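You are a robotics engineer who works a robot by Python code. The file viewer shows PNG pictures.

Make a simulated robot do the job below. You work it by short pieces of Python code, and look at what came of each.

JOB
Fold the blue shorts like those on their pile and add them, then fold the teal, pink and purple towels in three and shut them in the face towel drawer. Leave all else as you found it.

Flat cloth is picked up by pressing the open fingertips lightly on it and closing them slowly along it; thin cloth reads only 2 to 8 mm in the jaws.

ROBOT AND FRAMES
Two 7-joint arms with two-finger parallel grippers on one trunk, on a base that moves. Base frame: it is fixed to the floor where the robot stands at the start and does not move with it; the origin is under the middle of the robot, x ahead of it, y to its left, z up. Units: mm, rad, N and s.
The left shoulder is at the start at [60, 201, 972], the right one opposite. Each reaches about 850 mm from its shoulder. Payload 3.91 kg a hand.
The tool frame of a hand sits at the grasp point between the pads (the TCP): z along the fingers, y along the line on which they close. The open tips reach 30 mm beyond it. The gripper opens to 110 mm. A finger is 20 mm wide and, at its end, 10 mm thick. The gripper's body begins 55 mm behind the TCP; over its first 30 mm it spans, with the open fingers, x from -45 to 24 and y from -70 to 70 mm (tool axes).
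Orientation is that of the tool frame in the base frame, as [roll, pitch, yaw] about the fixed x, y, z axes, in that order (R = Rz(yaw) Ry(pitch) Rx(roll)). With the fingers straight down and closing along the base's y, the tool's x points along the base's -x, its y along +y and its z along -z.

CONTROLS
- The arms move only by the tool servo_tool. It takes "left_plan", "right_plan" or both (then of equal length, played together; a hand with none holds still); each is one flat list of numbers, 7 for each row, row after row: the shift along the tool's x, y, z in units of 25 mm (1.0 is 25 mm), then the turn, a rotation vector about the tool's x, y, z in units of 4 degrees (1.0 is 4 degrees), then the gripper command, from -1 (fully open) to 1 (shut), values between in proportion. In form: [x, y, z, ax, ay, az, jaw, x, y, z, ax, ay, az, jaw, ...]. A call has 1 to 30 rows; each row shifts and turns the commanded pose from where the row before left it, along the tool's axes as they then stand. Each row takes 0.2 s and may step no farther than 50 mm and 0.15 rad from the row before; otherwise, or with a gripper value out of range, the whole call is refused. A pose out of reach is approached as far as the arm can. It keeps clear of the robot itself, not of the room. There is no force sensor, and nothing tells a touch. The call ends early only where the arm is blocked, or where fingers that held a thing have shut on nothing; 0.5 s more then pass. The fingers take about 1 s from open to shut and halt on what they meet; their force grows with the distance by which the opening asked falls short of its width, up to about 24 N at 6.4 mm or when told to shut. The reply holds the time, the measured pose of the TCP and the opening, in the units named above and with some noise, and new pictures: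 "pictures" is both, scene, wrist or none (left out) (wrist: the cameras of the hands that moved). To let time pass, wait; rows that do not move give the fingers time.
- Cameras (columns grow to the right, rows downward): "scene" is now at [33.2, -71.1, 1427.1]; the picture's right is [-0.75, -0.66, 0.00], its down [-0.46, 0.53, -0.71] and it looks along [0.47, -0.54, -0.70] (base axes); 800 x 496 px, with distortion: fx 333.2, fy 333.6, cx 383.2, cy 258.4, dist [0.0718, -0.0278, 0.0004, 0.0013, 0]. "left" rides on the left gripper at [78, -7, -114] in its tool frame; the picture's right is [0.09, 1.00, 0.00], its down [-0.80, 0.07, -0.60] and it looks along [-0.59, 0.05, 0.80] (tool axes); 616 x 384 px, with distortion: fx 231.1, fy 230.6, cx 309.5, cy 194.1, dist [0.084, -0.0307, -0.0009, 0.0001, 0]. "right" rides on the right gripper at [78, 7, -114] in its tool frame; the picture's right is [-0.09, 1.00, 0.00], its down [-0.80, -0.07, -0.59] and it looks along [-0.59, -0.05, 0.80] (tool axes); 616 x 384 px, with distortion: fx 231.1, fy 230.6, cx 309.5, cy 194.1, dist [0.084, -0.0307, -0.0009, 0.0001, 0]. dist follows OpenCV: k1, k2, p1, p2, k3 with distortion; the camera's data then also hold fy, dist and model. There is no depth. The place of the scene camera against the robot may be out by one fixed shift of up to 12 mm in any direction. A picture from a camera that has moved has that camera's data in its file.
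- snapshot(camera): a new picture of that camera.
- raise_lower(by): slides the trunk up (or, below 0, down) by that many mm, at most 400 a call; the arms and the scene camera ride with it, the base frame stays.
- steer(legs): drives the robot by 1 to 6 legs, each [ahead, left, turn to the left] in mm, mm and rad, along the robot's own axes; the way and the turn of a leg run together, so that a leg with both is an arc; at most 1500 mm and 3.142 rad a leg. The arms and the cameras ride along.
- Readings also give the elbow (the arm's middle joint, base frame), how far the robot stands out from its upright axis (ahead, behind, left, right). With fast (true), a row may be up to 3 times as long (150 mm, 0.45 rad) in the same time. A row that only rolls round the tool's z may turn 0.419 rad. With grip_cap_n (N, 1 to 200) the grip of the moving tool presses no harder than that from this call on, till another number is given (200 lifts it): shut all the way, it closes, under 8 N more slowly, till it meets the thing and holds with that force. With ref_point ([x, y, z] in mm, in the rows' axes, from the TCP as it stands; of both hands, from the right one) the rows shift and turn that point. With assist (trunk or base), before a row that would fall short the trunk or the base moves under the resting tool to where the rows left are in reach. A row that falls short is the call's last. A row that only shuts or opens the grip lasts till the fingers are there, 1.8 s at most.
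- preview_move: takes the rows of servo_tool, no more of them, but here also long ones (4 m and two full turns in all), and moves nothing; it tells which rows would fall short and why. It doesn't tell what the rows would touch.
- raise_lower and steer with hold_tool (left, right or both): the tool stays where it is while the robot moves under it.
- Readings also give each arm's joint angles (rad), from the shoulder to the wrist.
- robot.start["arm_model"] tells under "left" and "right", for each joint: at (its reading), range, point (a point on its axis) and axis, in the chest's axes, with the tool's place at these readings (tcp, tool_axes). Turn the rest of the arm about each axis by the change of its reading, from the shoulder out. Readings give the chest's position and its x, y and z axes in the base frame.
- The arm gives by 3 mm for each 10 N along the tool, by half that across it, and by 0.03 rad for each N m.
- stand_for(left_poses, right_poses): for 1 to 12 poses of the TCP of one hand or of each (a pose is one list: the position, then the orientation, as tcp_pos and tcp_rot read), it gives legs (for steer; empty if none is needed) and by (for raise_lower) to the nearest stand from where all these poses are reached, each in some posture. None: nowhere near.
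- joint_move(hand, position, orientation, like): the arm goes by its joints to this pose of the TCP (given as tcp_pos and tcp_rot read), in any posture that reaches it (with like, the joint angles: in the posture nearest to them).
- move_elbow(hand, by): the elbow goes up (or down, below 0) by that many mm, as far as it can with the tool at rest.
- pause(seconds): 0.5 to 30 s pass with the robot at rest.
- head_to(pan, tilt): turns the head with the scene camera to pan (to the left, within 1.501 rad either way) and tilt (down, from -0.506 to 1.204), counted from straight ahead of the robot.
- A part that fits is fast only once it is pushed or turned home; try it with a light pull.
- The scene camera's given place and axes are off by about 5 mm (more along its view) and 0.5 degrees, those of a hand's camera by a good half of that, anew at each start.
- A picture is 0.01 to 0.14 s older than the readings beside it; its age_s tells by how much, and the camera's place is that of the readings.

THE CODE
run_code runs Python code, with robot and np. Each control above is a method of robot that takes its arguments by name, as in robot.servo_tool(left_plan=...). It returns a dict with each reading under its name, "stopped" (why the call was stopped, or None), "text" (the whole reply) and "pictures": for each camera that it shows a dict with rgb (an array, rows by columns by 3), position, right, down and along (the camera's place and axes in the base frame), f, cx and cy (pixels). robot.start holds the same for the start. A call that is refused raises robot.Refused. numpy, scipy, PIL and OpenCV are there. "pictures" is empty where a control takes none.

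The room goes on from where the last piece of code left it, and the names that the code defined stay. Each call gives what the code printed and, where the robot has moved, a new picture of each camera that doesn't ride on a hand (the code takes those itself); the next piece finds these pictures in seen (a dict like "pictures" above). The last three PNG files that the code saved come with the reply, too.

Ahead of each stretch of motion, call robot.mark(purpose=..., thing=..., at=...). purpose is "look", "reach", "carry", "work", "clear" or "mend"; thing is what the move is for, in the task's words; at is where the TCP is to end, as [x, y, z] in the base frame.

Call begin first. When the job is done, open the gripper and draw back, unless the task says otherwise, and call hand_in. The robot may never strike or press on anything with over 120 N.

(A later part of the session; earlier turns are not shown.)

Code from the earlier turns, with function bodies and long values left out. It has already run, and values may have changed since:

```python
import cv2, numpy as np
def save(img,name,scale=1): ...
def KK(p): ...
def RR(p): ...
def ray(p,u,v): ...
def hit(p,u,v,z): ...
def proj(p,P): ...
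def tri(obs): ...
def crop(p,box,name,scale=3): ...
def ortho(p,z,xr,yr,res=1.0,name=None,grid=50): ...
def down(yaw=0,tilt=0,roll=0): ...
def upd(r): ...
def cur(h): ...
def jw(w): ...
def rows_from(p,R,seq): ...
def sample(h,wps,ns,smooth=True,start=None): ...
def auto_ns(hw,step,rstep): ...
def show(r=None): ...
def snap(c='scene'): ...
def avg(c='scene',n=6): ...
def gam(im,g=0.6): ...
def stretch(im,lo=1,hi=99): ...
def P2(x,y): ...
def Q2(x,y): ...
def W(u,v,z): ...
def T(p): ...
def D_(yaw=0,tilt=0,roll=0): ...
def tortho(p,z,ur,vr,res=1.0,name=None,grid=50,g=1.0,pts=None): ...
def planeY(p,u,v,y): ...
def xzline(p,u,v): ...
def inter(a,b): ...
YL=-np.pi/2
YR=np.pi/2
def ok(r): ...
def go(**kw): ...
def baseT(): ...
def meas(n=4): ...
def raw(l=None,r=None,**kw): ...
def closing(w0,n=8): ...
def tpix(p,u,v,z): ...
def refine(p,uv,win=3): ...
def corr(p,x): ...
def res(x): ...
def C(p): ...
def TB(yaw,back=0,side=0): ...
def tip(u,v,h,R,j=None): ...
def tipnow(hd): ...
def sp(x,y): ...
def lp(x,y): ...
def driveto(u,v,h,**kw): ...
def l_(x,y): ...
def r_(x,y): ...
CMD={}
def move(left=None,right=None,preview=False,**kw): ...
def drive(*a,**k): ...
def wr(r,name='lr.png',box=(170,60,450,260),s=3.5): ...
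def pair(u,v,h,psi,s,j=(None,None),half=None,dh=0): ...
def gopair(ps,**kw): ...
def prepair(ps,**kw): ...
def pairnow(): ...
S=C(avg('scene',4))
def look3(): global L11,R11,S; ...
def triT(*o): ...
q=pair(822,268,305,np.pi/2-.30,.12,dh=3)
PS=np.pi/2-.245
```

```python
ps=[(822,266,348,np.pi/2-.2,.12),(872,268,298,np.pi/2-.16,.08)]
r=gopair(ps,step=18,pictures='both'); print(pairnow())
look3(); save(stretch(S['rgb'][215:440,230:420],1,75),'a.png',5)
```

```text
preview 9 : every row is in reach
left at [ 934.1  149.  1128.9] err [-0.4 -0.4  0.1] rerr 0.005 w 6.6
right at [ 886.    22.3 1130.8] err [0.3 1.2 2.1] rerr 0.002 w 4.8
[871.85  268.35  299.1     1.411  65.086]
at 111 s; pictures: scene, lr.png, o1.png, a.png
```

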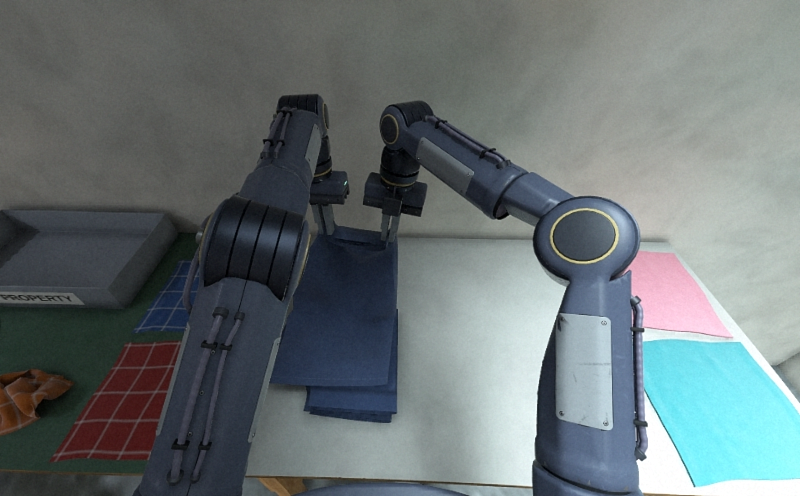

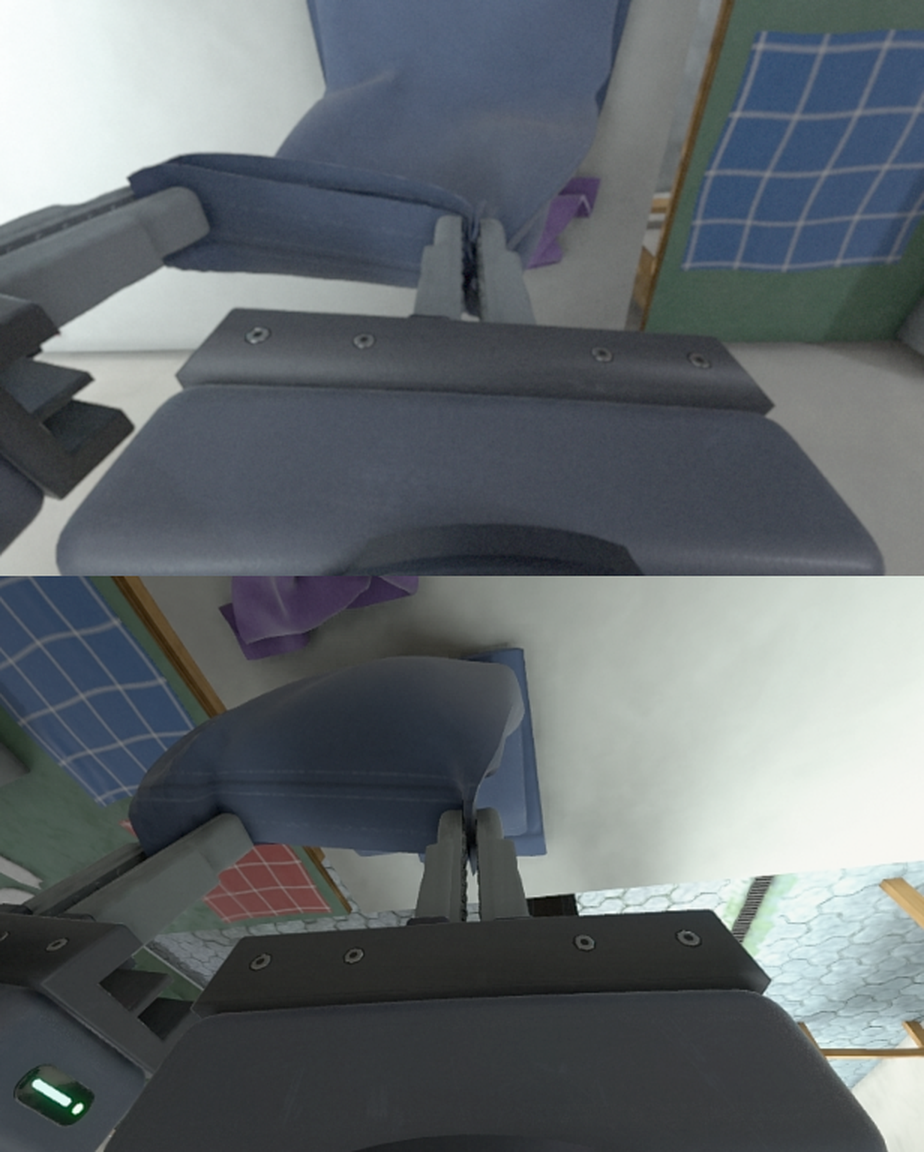

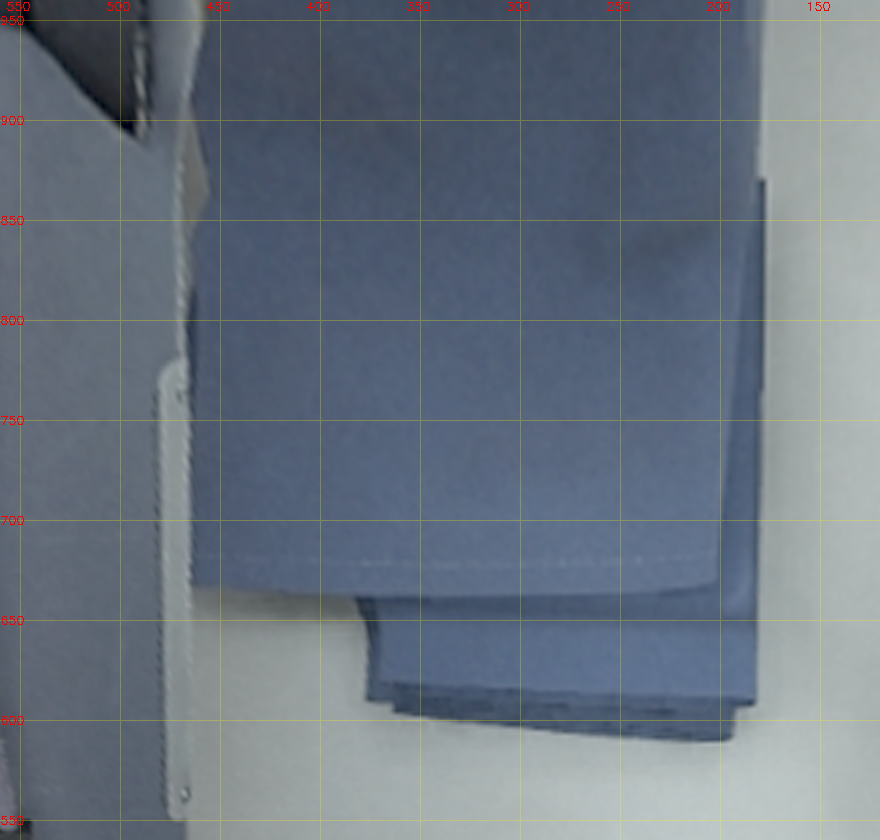

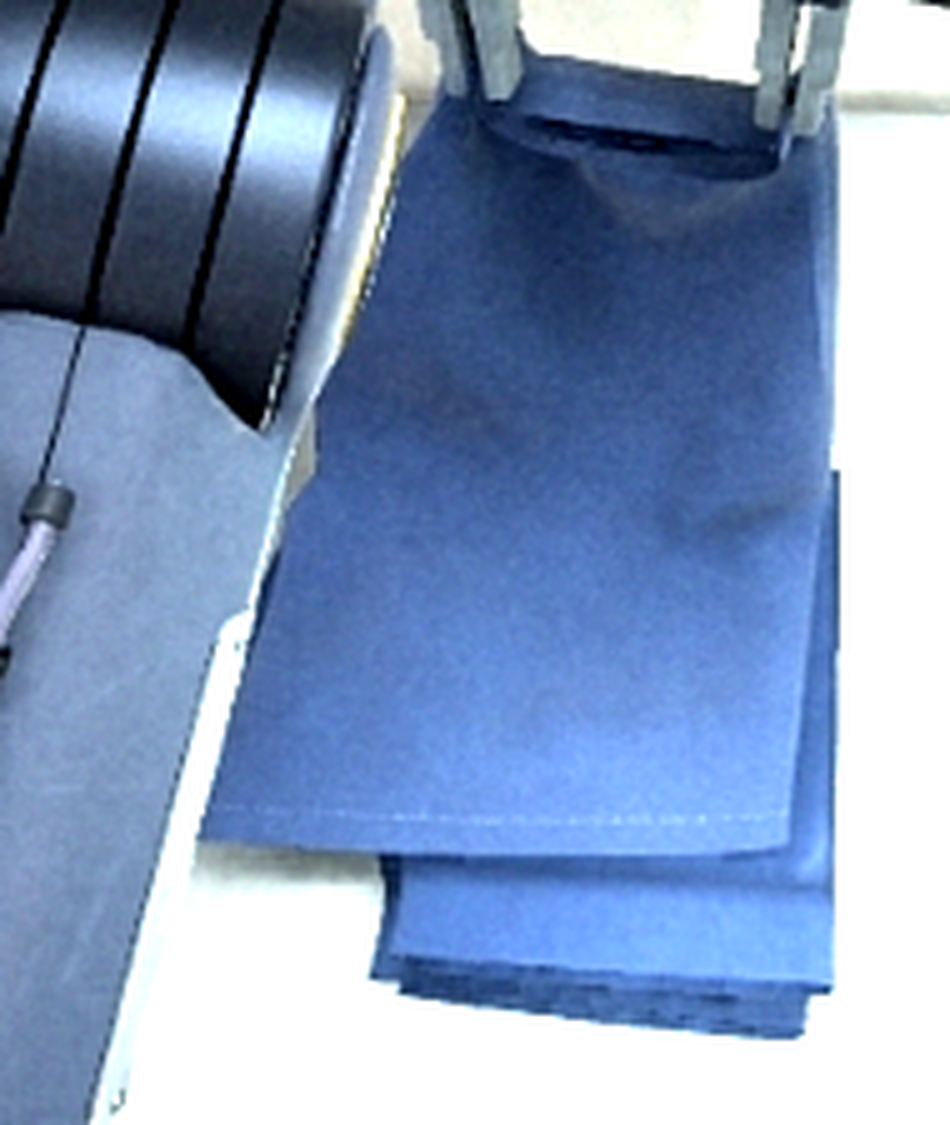

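```python
robot.mark(purpose="work", thing="blue shorts, fold across on the pile", at=list(map(float,W(622,330,880))))
P9=np.pi/2
ps=[(800,267,285,P9-.11,.3),(720,265,235,P9-.07,.42),(655,264,160,P9-.04,.38),(628,263,95,P9-.03,.22),(622,263,52,P9-.03,.1)]
r=gopair(ps,step=20,pictures='both'); print(pairnow())
look3(); save(stretch(S['rgb'][270:440,230:420],1,75),'a.png',5)
```

```text
preview 22 : every row is in reach
left at [680.7 196.9 883.8] err [-0.1 -0.7  1. ] rerr 0.005 w 6.6
right at [650.8  63.9 883.7] err [ 1.7 -0.2  1. ] rerr 0.002 w 4.8
[622.85  262.65   53.      1.553  65.56 ]
at 116 s; pictures: scene, lr.png, o1.png, a.png
```

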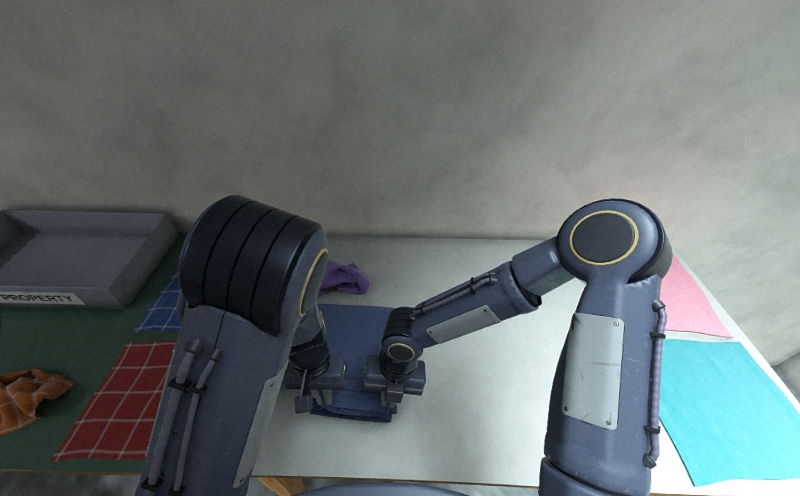

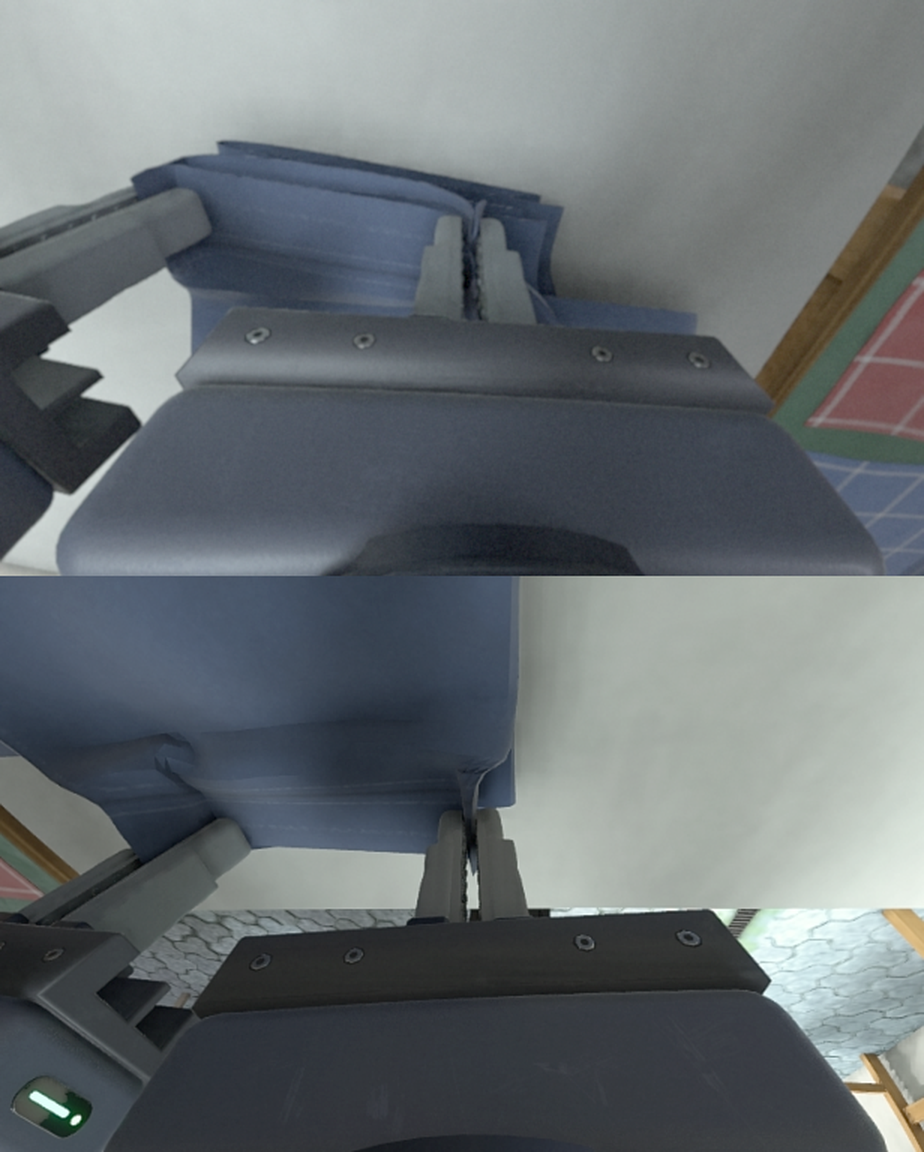

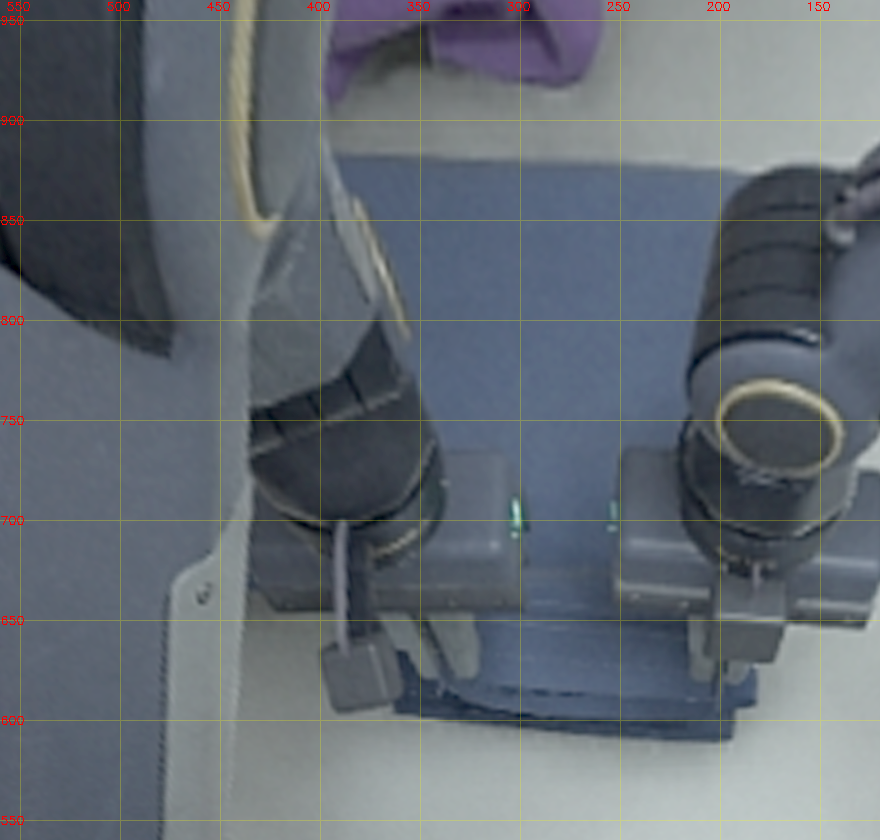

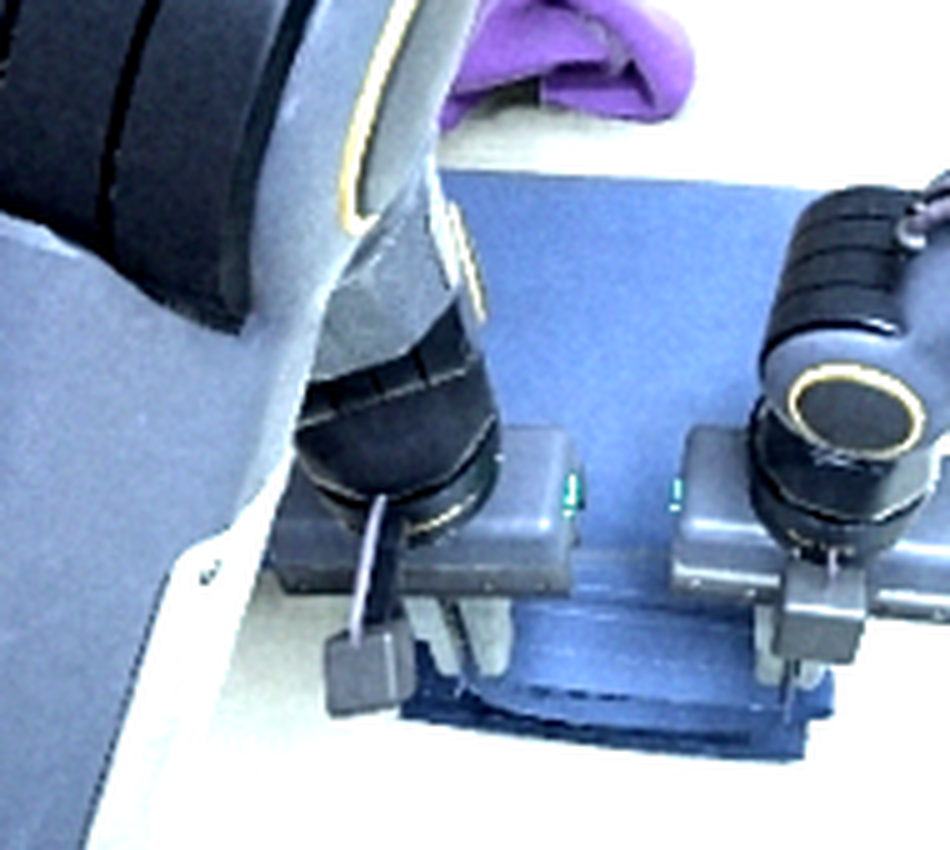

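```python
R11=avg('right',5);L11=avg('left',5)
save(stretch(R11['rgb'][0:220,0:380],1,75),'a.png',3.5)
save(stretch(L11['rgb'][80:230,70:480],1,80),'b.png',3.3)
```

```text
at 116 s; pictures: a.png, b.png
```

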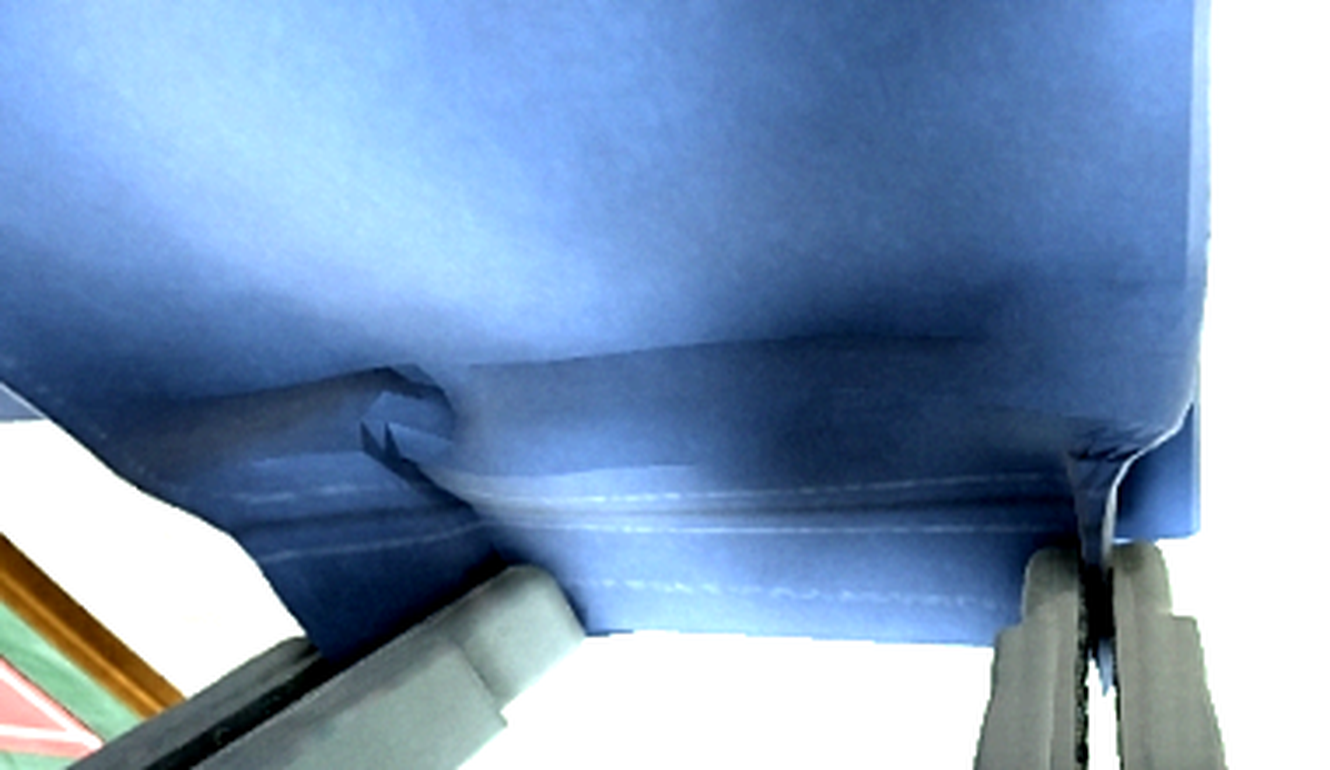

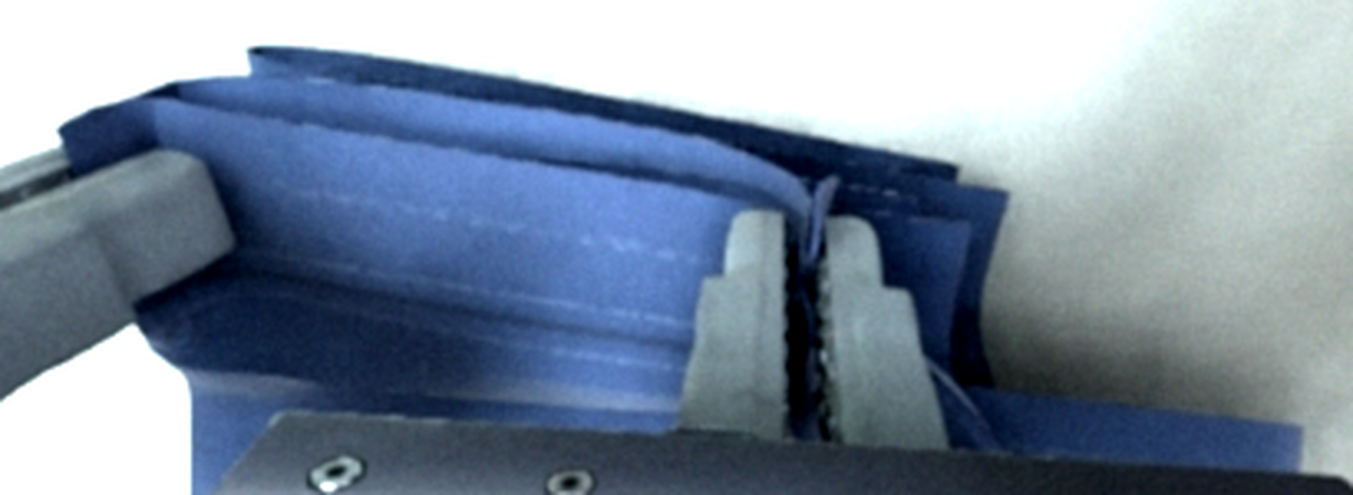

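```python
S=C(avg('scene',10))
im=S['rgb'][295:410,315:405].astype(float)[...,2]
lo,hi=np.percentile(im[15:55,15:65],[0.5,99.5]); save(np.clip((im-lo+8)/(hi-lo+16)*255,0,255).astype(np.uint8),'a.png',9)
print(triT((R11,1185/3.5,415/3.5),(L11,70+185/3.3,80+372/3.3)))
```

```text
(array([658.8, 182.1,  53.4]), [array([-12.6, -10.9]), array([-15. ,  -5.9])])
at 116 s; pictures: a.png
```

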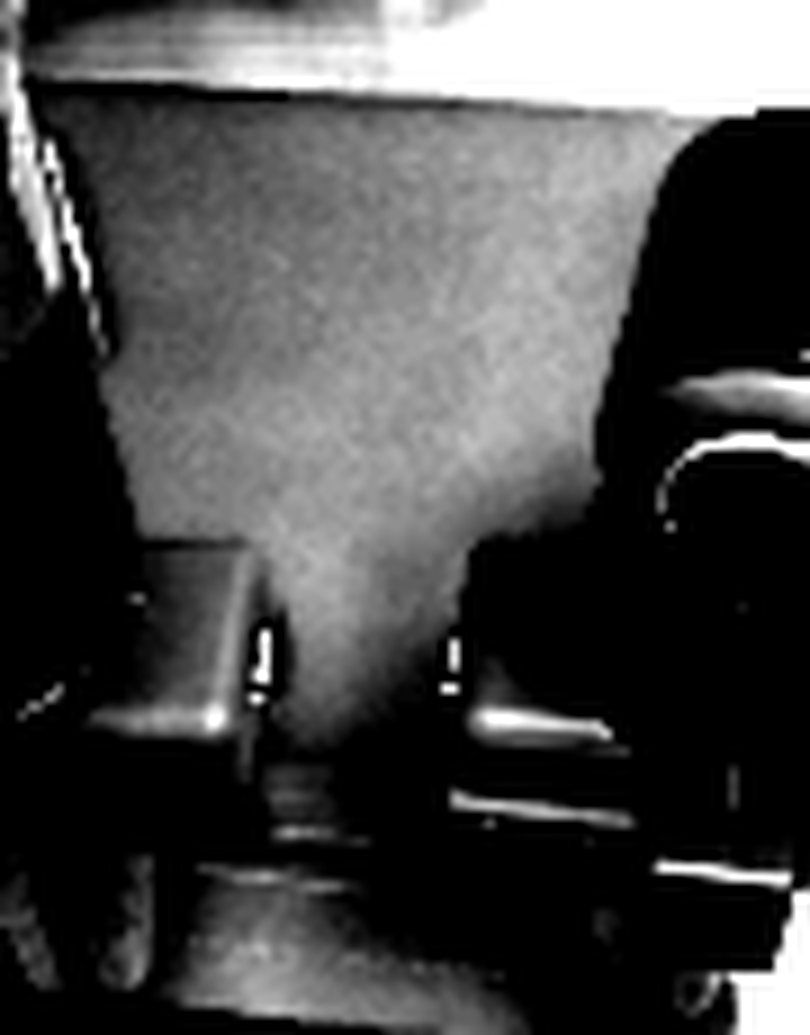

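```python
r=gopair([(612,263,41,P9-.02,.03)],ns=[3]); print(pairnow())
robot.mark(purpose="clear", thing="blue shorts on the pile", at=list(map(float,W(600,400,960))))
a,b=pair(612,263,41,P9-.02,.03); RLl,RRl=a[1],b[1]
j=jw(26)
Lw=[tip(613,336,40,RLl,j),tip(614,385,39,RLl,j),tip(614,392,60,RLl,j),tip(600,420,150,RLl,j)]
Rw=[tip(611,197,41,RRl,1),tip(611,197,41,RRl,1),tip(611,192,41,RRl,j),tip(611,165,43,RRl,j)]
Rw+= [tip(600,120,140,RRl,j)]; Lw+=[tip(598,425,160,RLl,j)]
r=go(left=Lw,right=Rw,ns=[4,5,4,4,4],pictures='both')
look3(); save(stretch(S['rgb'][270:440,230:420],1,75),'a.png',5)
```

```text
preview 3 : every row is in reach
left at [668.2 199.9 872.6] err [-0.2 -0.4  0.7] rerr 0.004 w 6.6
right at [639.8  66.5 873.8] err [1.8 0.1 2. ] rerr 0.010 w 4.8
[613.    263.1    42.35    1.565  65.504]
preview 21 : every row is in reach
left at [671.5 299.  990.2] err [-1.2  1.6 -0.7] rerr 0.004 w 25.8
right at [612.2  -6.9 970.5] err [ 0.2 -0.1 -0.3] rerr 0.004 w 25.8
at 123 s; pictures: scene, lr.png, o1.png, a.png
```

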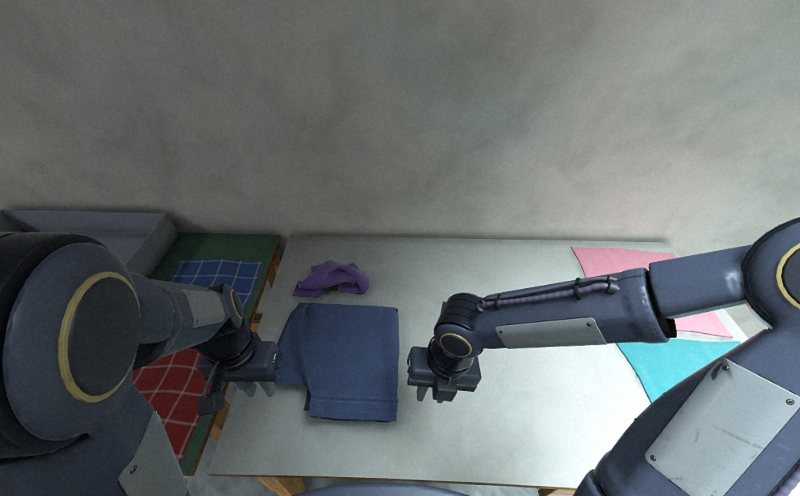

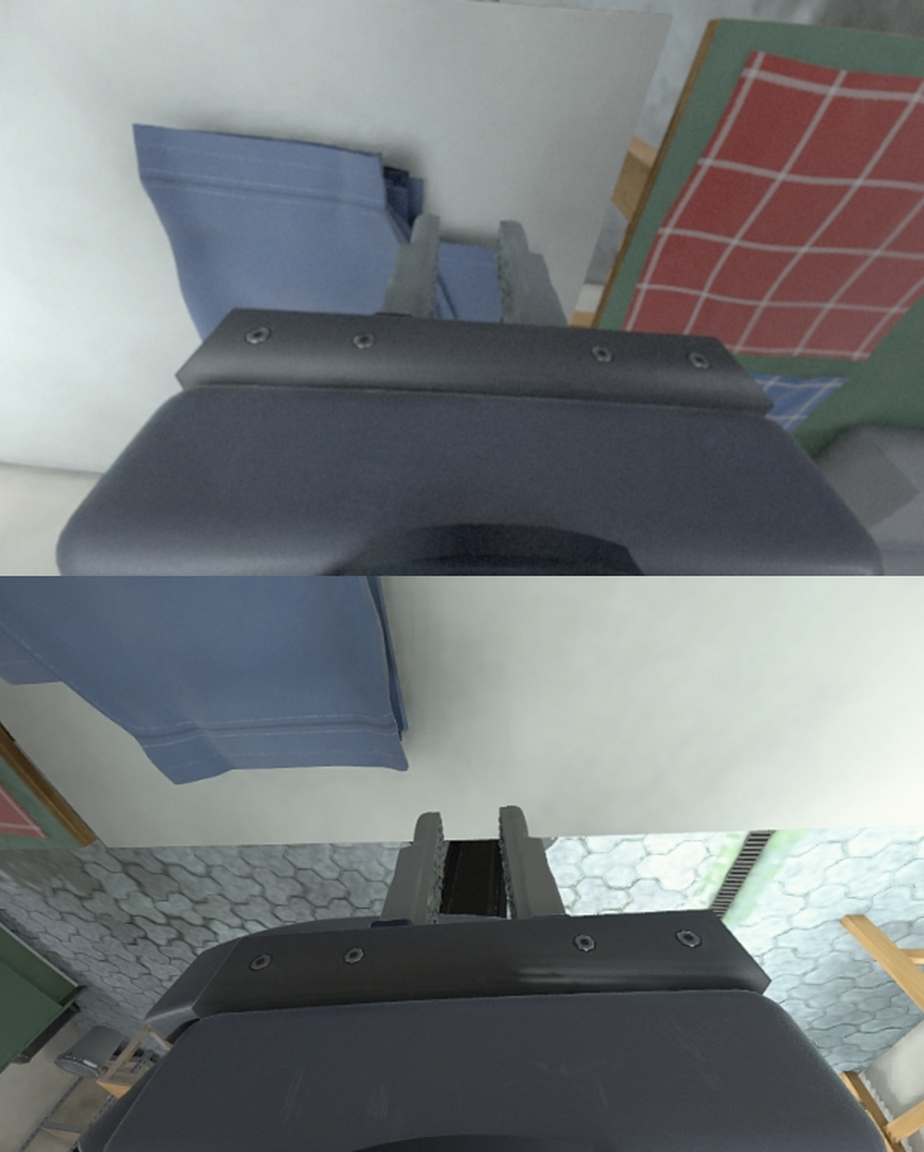

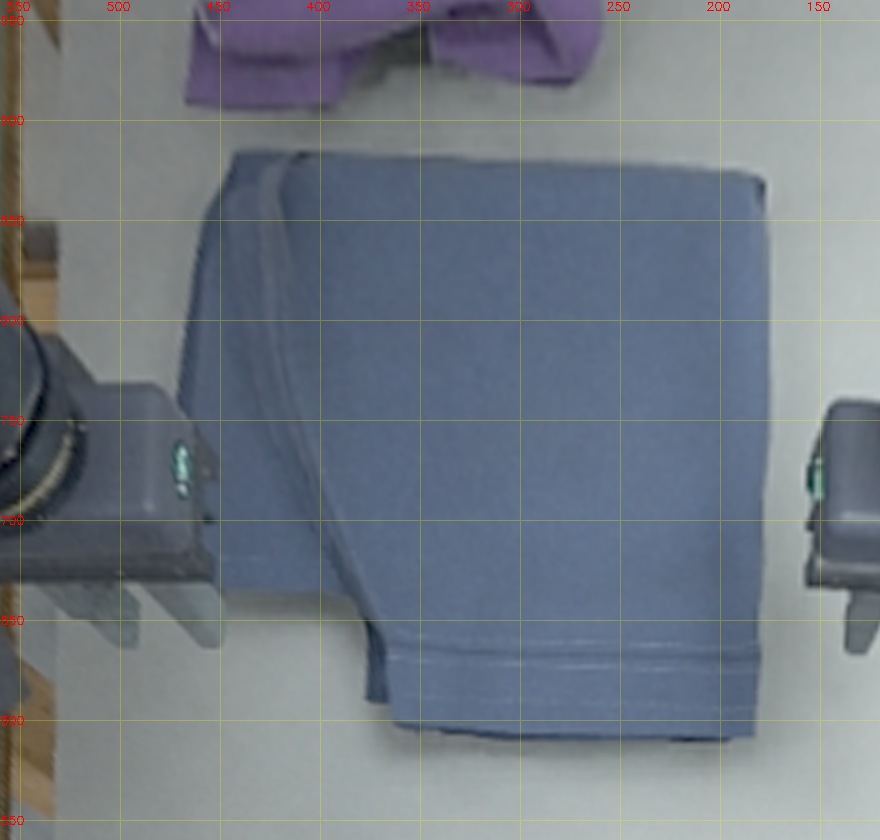

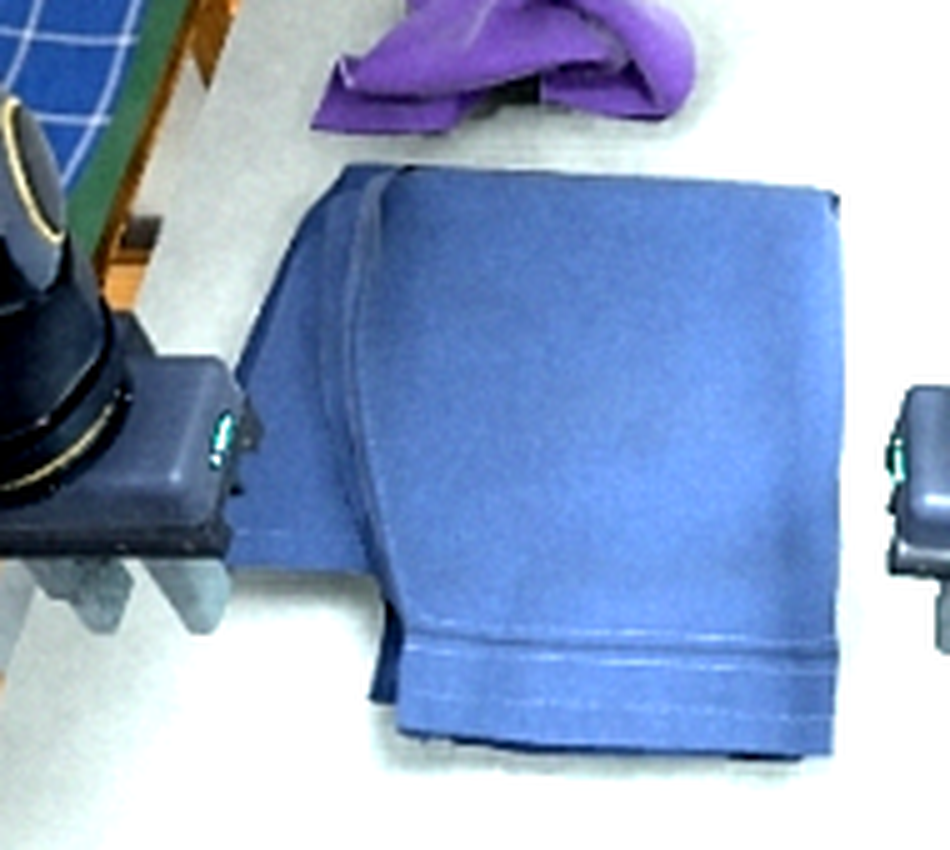

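```python
SH_done=S
robot.mark(purpose="reach", thing="teal towel", at=list(map(float,W(545,-410,835))))
r=driveto(212,-505,0.0)
S=C(avg('scene',4)); 
tortho(S,804,(420,1200),(-760,-100),0.7,'o1.png'); show()
```

```text
base(T) [ 2.10540e+02 -5.15437e+02  5.00000e-03] L [ 527.4 -300.5  160. ] R [ 522.8 -606.5  140.9]
left [ 457.3 -398.8  990.9] rot [-3.072 -0.026  2.888] w 25.8 elb [273.0, -411.0, 1439.0] q [-1.091, 0.506, -1.283, 2.269, 0.302, 0.726, -0.424]
right [ 389.8 -702.7  971.7] rot [-3.035  0.026 -0.248] w 25.8 elb [252.0, -921.0, 1378.0] q [0.23, 0.497, 0.696, 2.278, -0.794, 0.773, -2.004]
base [102.3, -547.3, -0.198] trunk [-556.0, 34.0] out [420.0, 290.0, 300.0, 410.0] t 126.8
at 127 s; pictures: scene, o1.png
```

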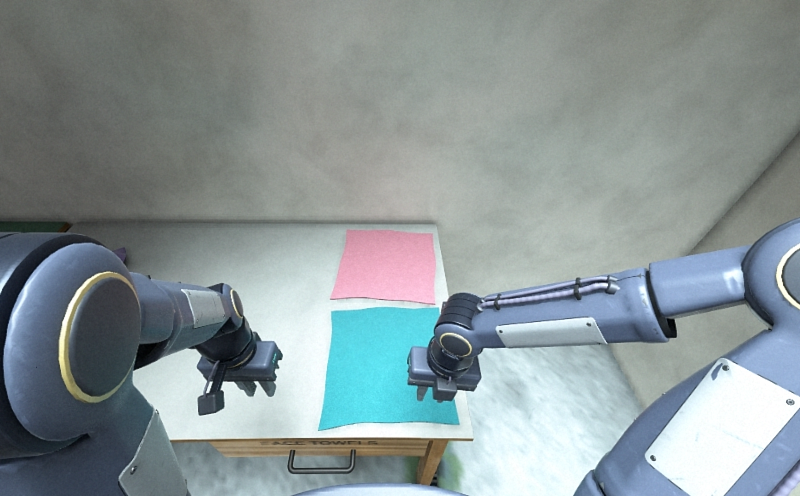

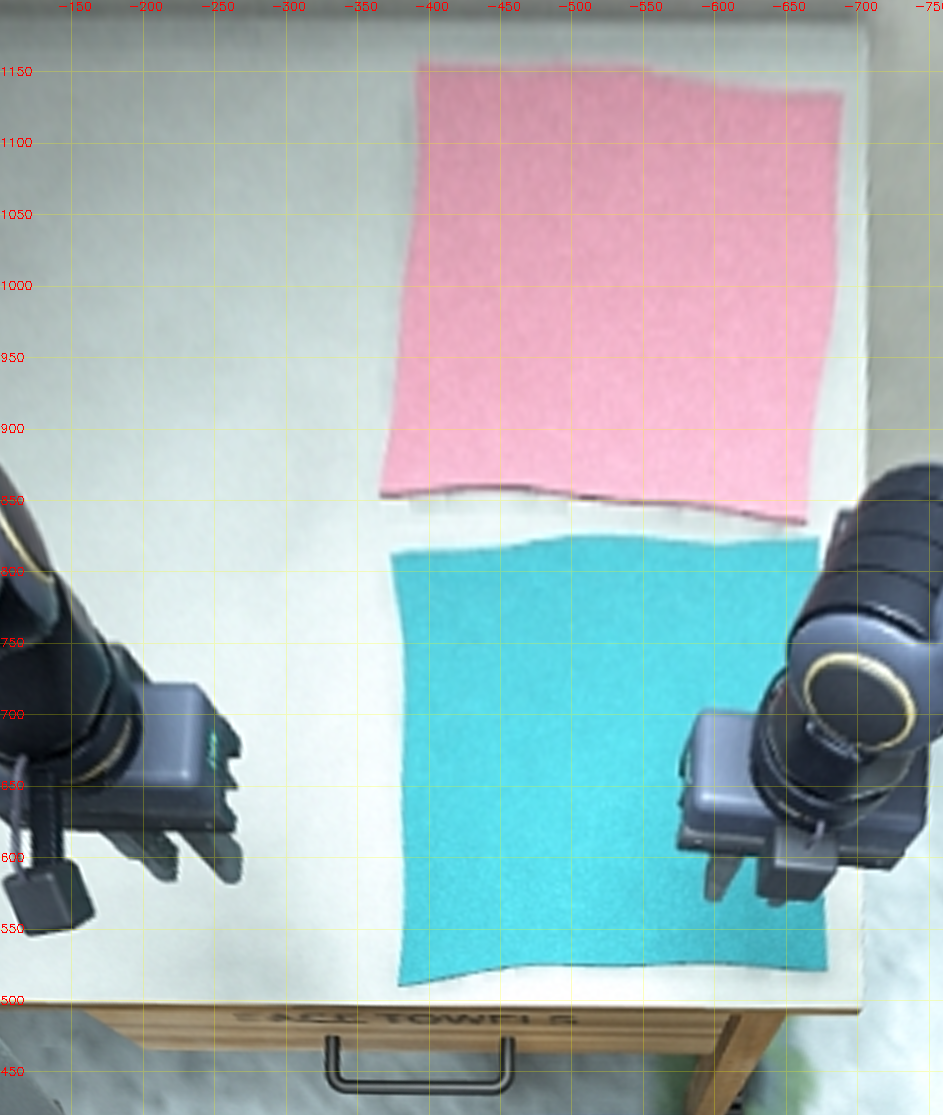

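```python
S_teal=S
RL=TB(YL+.03,-.06);RRt=TB(YR+.03,-.06)
r=go(left=[tip(531,-413,35,RL,jw(34))],right=[tip(537,-644,35,RRt,jw(34))],pictures='wrist')
L12=avg('left',3);R12=avg('right',3)
def near2(Lp,Rp,ur,vl,vr,z=804,name='o1.png',res=.25):
    a=tortho(Lp,z,ur,(vl-60,vl+70),res,grid=10,g=.8);b=tortho(Rp,z,ur,(vr-70,vr+60),res,grid=10)
    save(np.hstack([a,b]),name)
def tortho_lab(*a,**k): return tortho(*a,**k)
a=tortho(L12,804,(470,640),(-470,-340),.25,grid=20,g=.8);b=tortho(R12,804,(470,640),(-715,-585),.25,grid=20)
save(np.hstack([a,b]),'o1.png'); save(np.vstack([gam(L12['rgb'],.8),R12['rgb']]),'lr.png',1.5); show()
```

```text
preview 13 : every row is in reach
left at [ 437.5 -512.   865.2] err [ 2.4 -0.8 -0.7] rerr 0.004 w 34.9
right at [ 395.5 -740.4  865.2] err [ 1.1 -1.7 -0.7] rerr 0.004 w 34.9
left [ 437.5 -512.   865.2] rot [3.086e+00 2.000e-03 1.398e+00] w 34.9 elb [374.0, -486.0, 1376.0] q [-0.744, 0.871, -0.464, 2.285, 0.042, 0.138, -1.18]
right [ 395.5 -740.4  865.2] rot [-3.080e+00 -2.000e-03 -1.747e+00] w 34.9 elb [337.0, -829.0, 1365.0] q [-0.257, 0.747, -0.075, 2.316, -1.293, 0.316, -0.124]
base [102.3, -547.0, -0.198] trunk [-556.0, 34.0] out [380.0, 290.0, 300.0, 300.0] t 130.6
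at 131 s; pictures: scene, o1.png, lr.png
```

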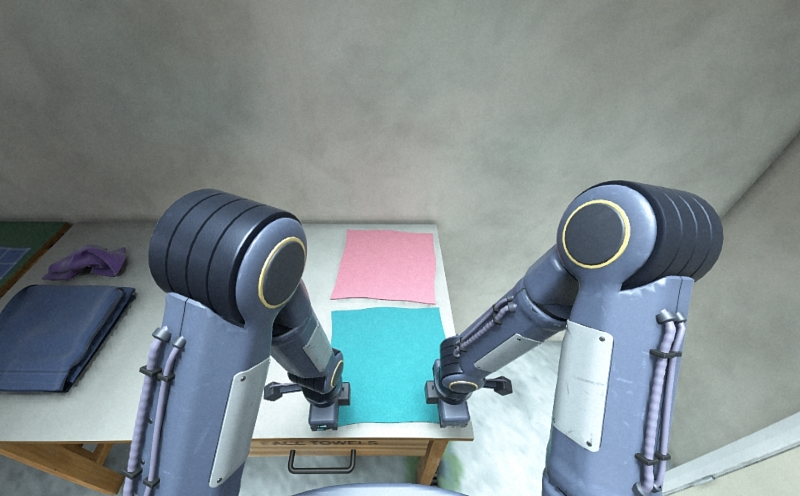

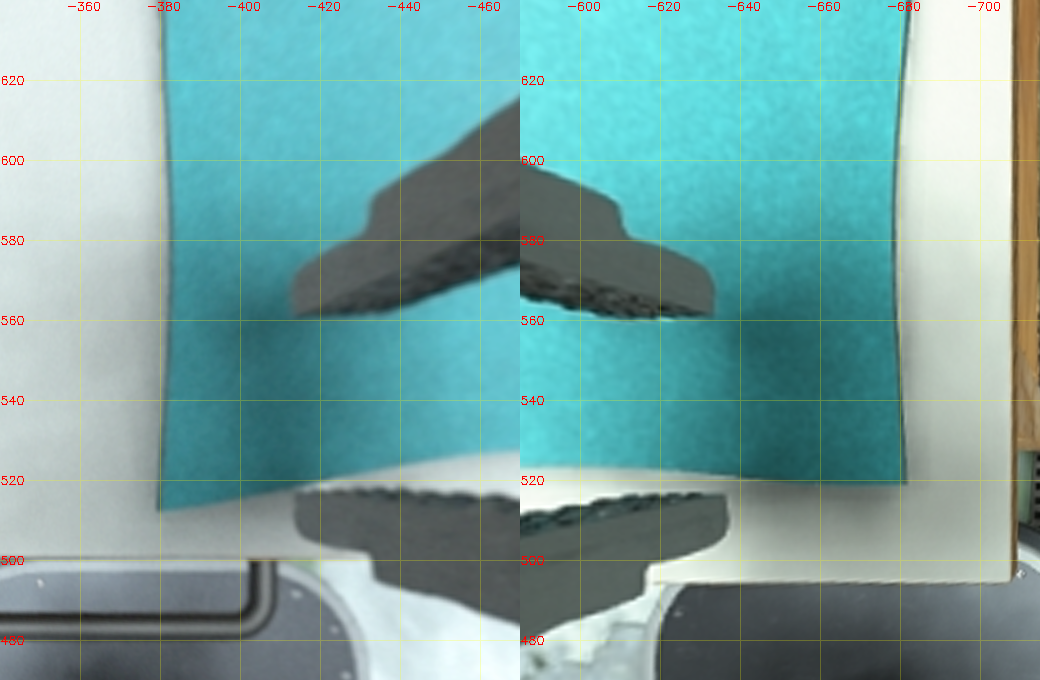

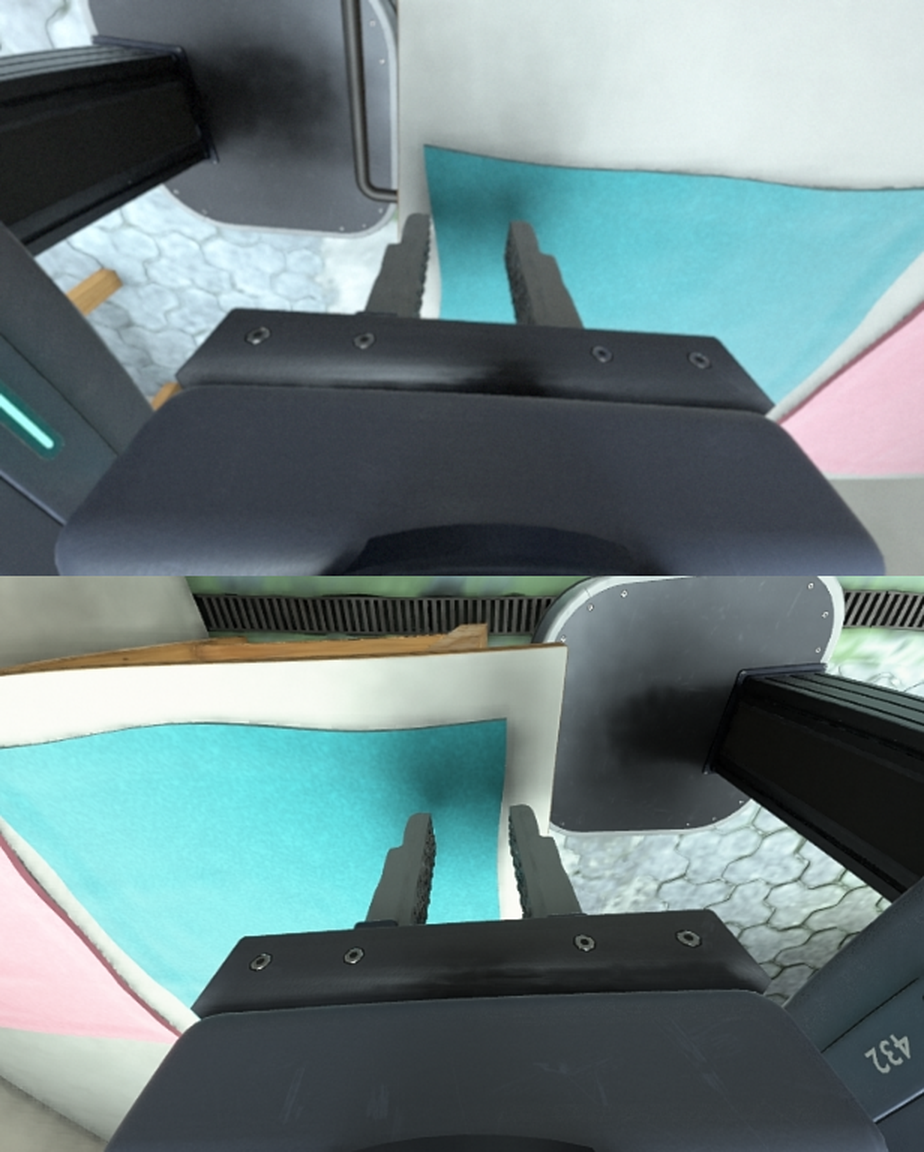

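```python
CMD.clear()
RL=TB(YL+.03,0);RRt=TB(YR+.03,0); j=jw(30)
r=go(left=[tip(543,-413,8,RL,j),tip(543,-413,-0.5,RL,j)],right=[tip(544,-646,8,RRt,j),tip(544,-646,-0.5,RRt,j)],ns=[2,2])
print(tipnow('left'),tipnow('right'))
```

```text
preview 4 : every row is in reach
left at [ 448.3 -514.9  833.2] err [-0.3 -0.9  2.7] rerr 0.006 w 29.8
right at [ 402.7 -742.2  832.7] err [0.1 0.2 2.2] rerr 0.009 w 30.1
[ 543.1 -413.9    2.2] [ 544.1 -645.9    1.7]
at 132 s; pictures: scene
```

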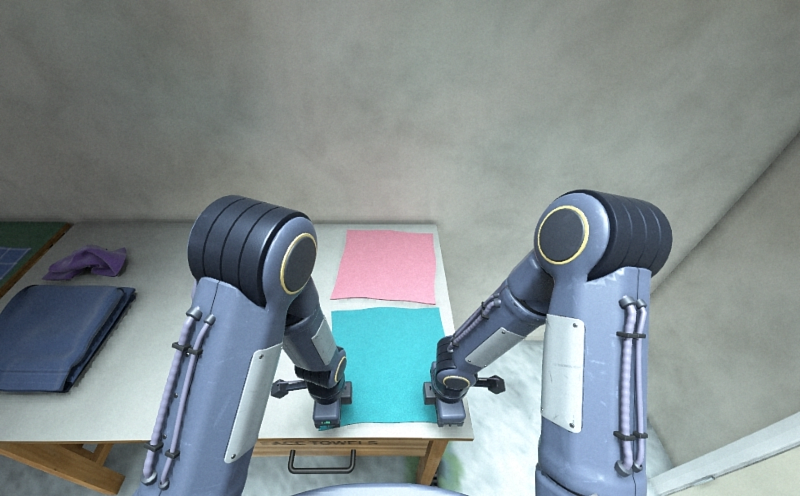

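```python
r=raw(closing(30,6),closing(30,6),pictures='both'); wr(r,box=(160,70,460,240),s=3.8)
S=C(r['pictures']['scene']);tortho(S,804,(470,900),(-720,-330),0.5,'o1.png');
```

```text
L [ 542.4 -414.   833.9] 5.8 R [ 544.9 -645.2  833.5] 4.1 t 138.4
at 138 s; pictures: scene, lr.png, o1.png
```

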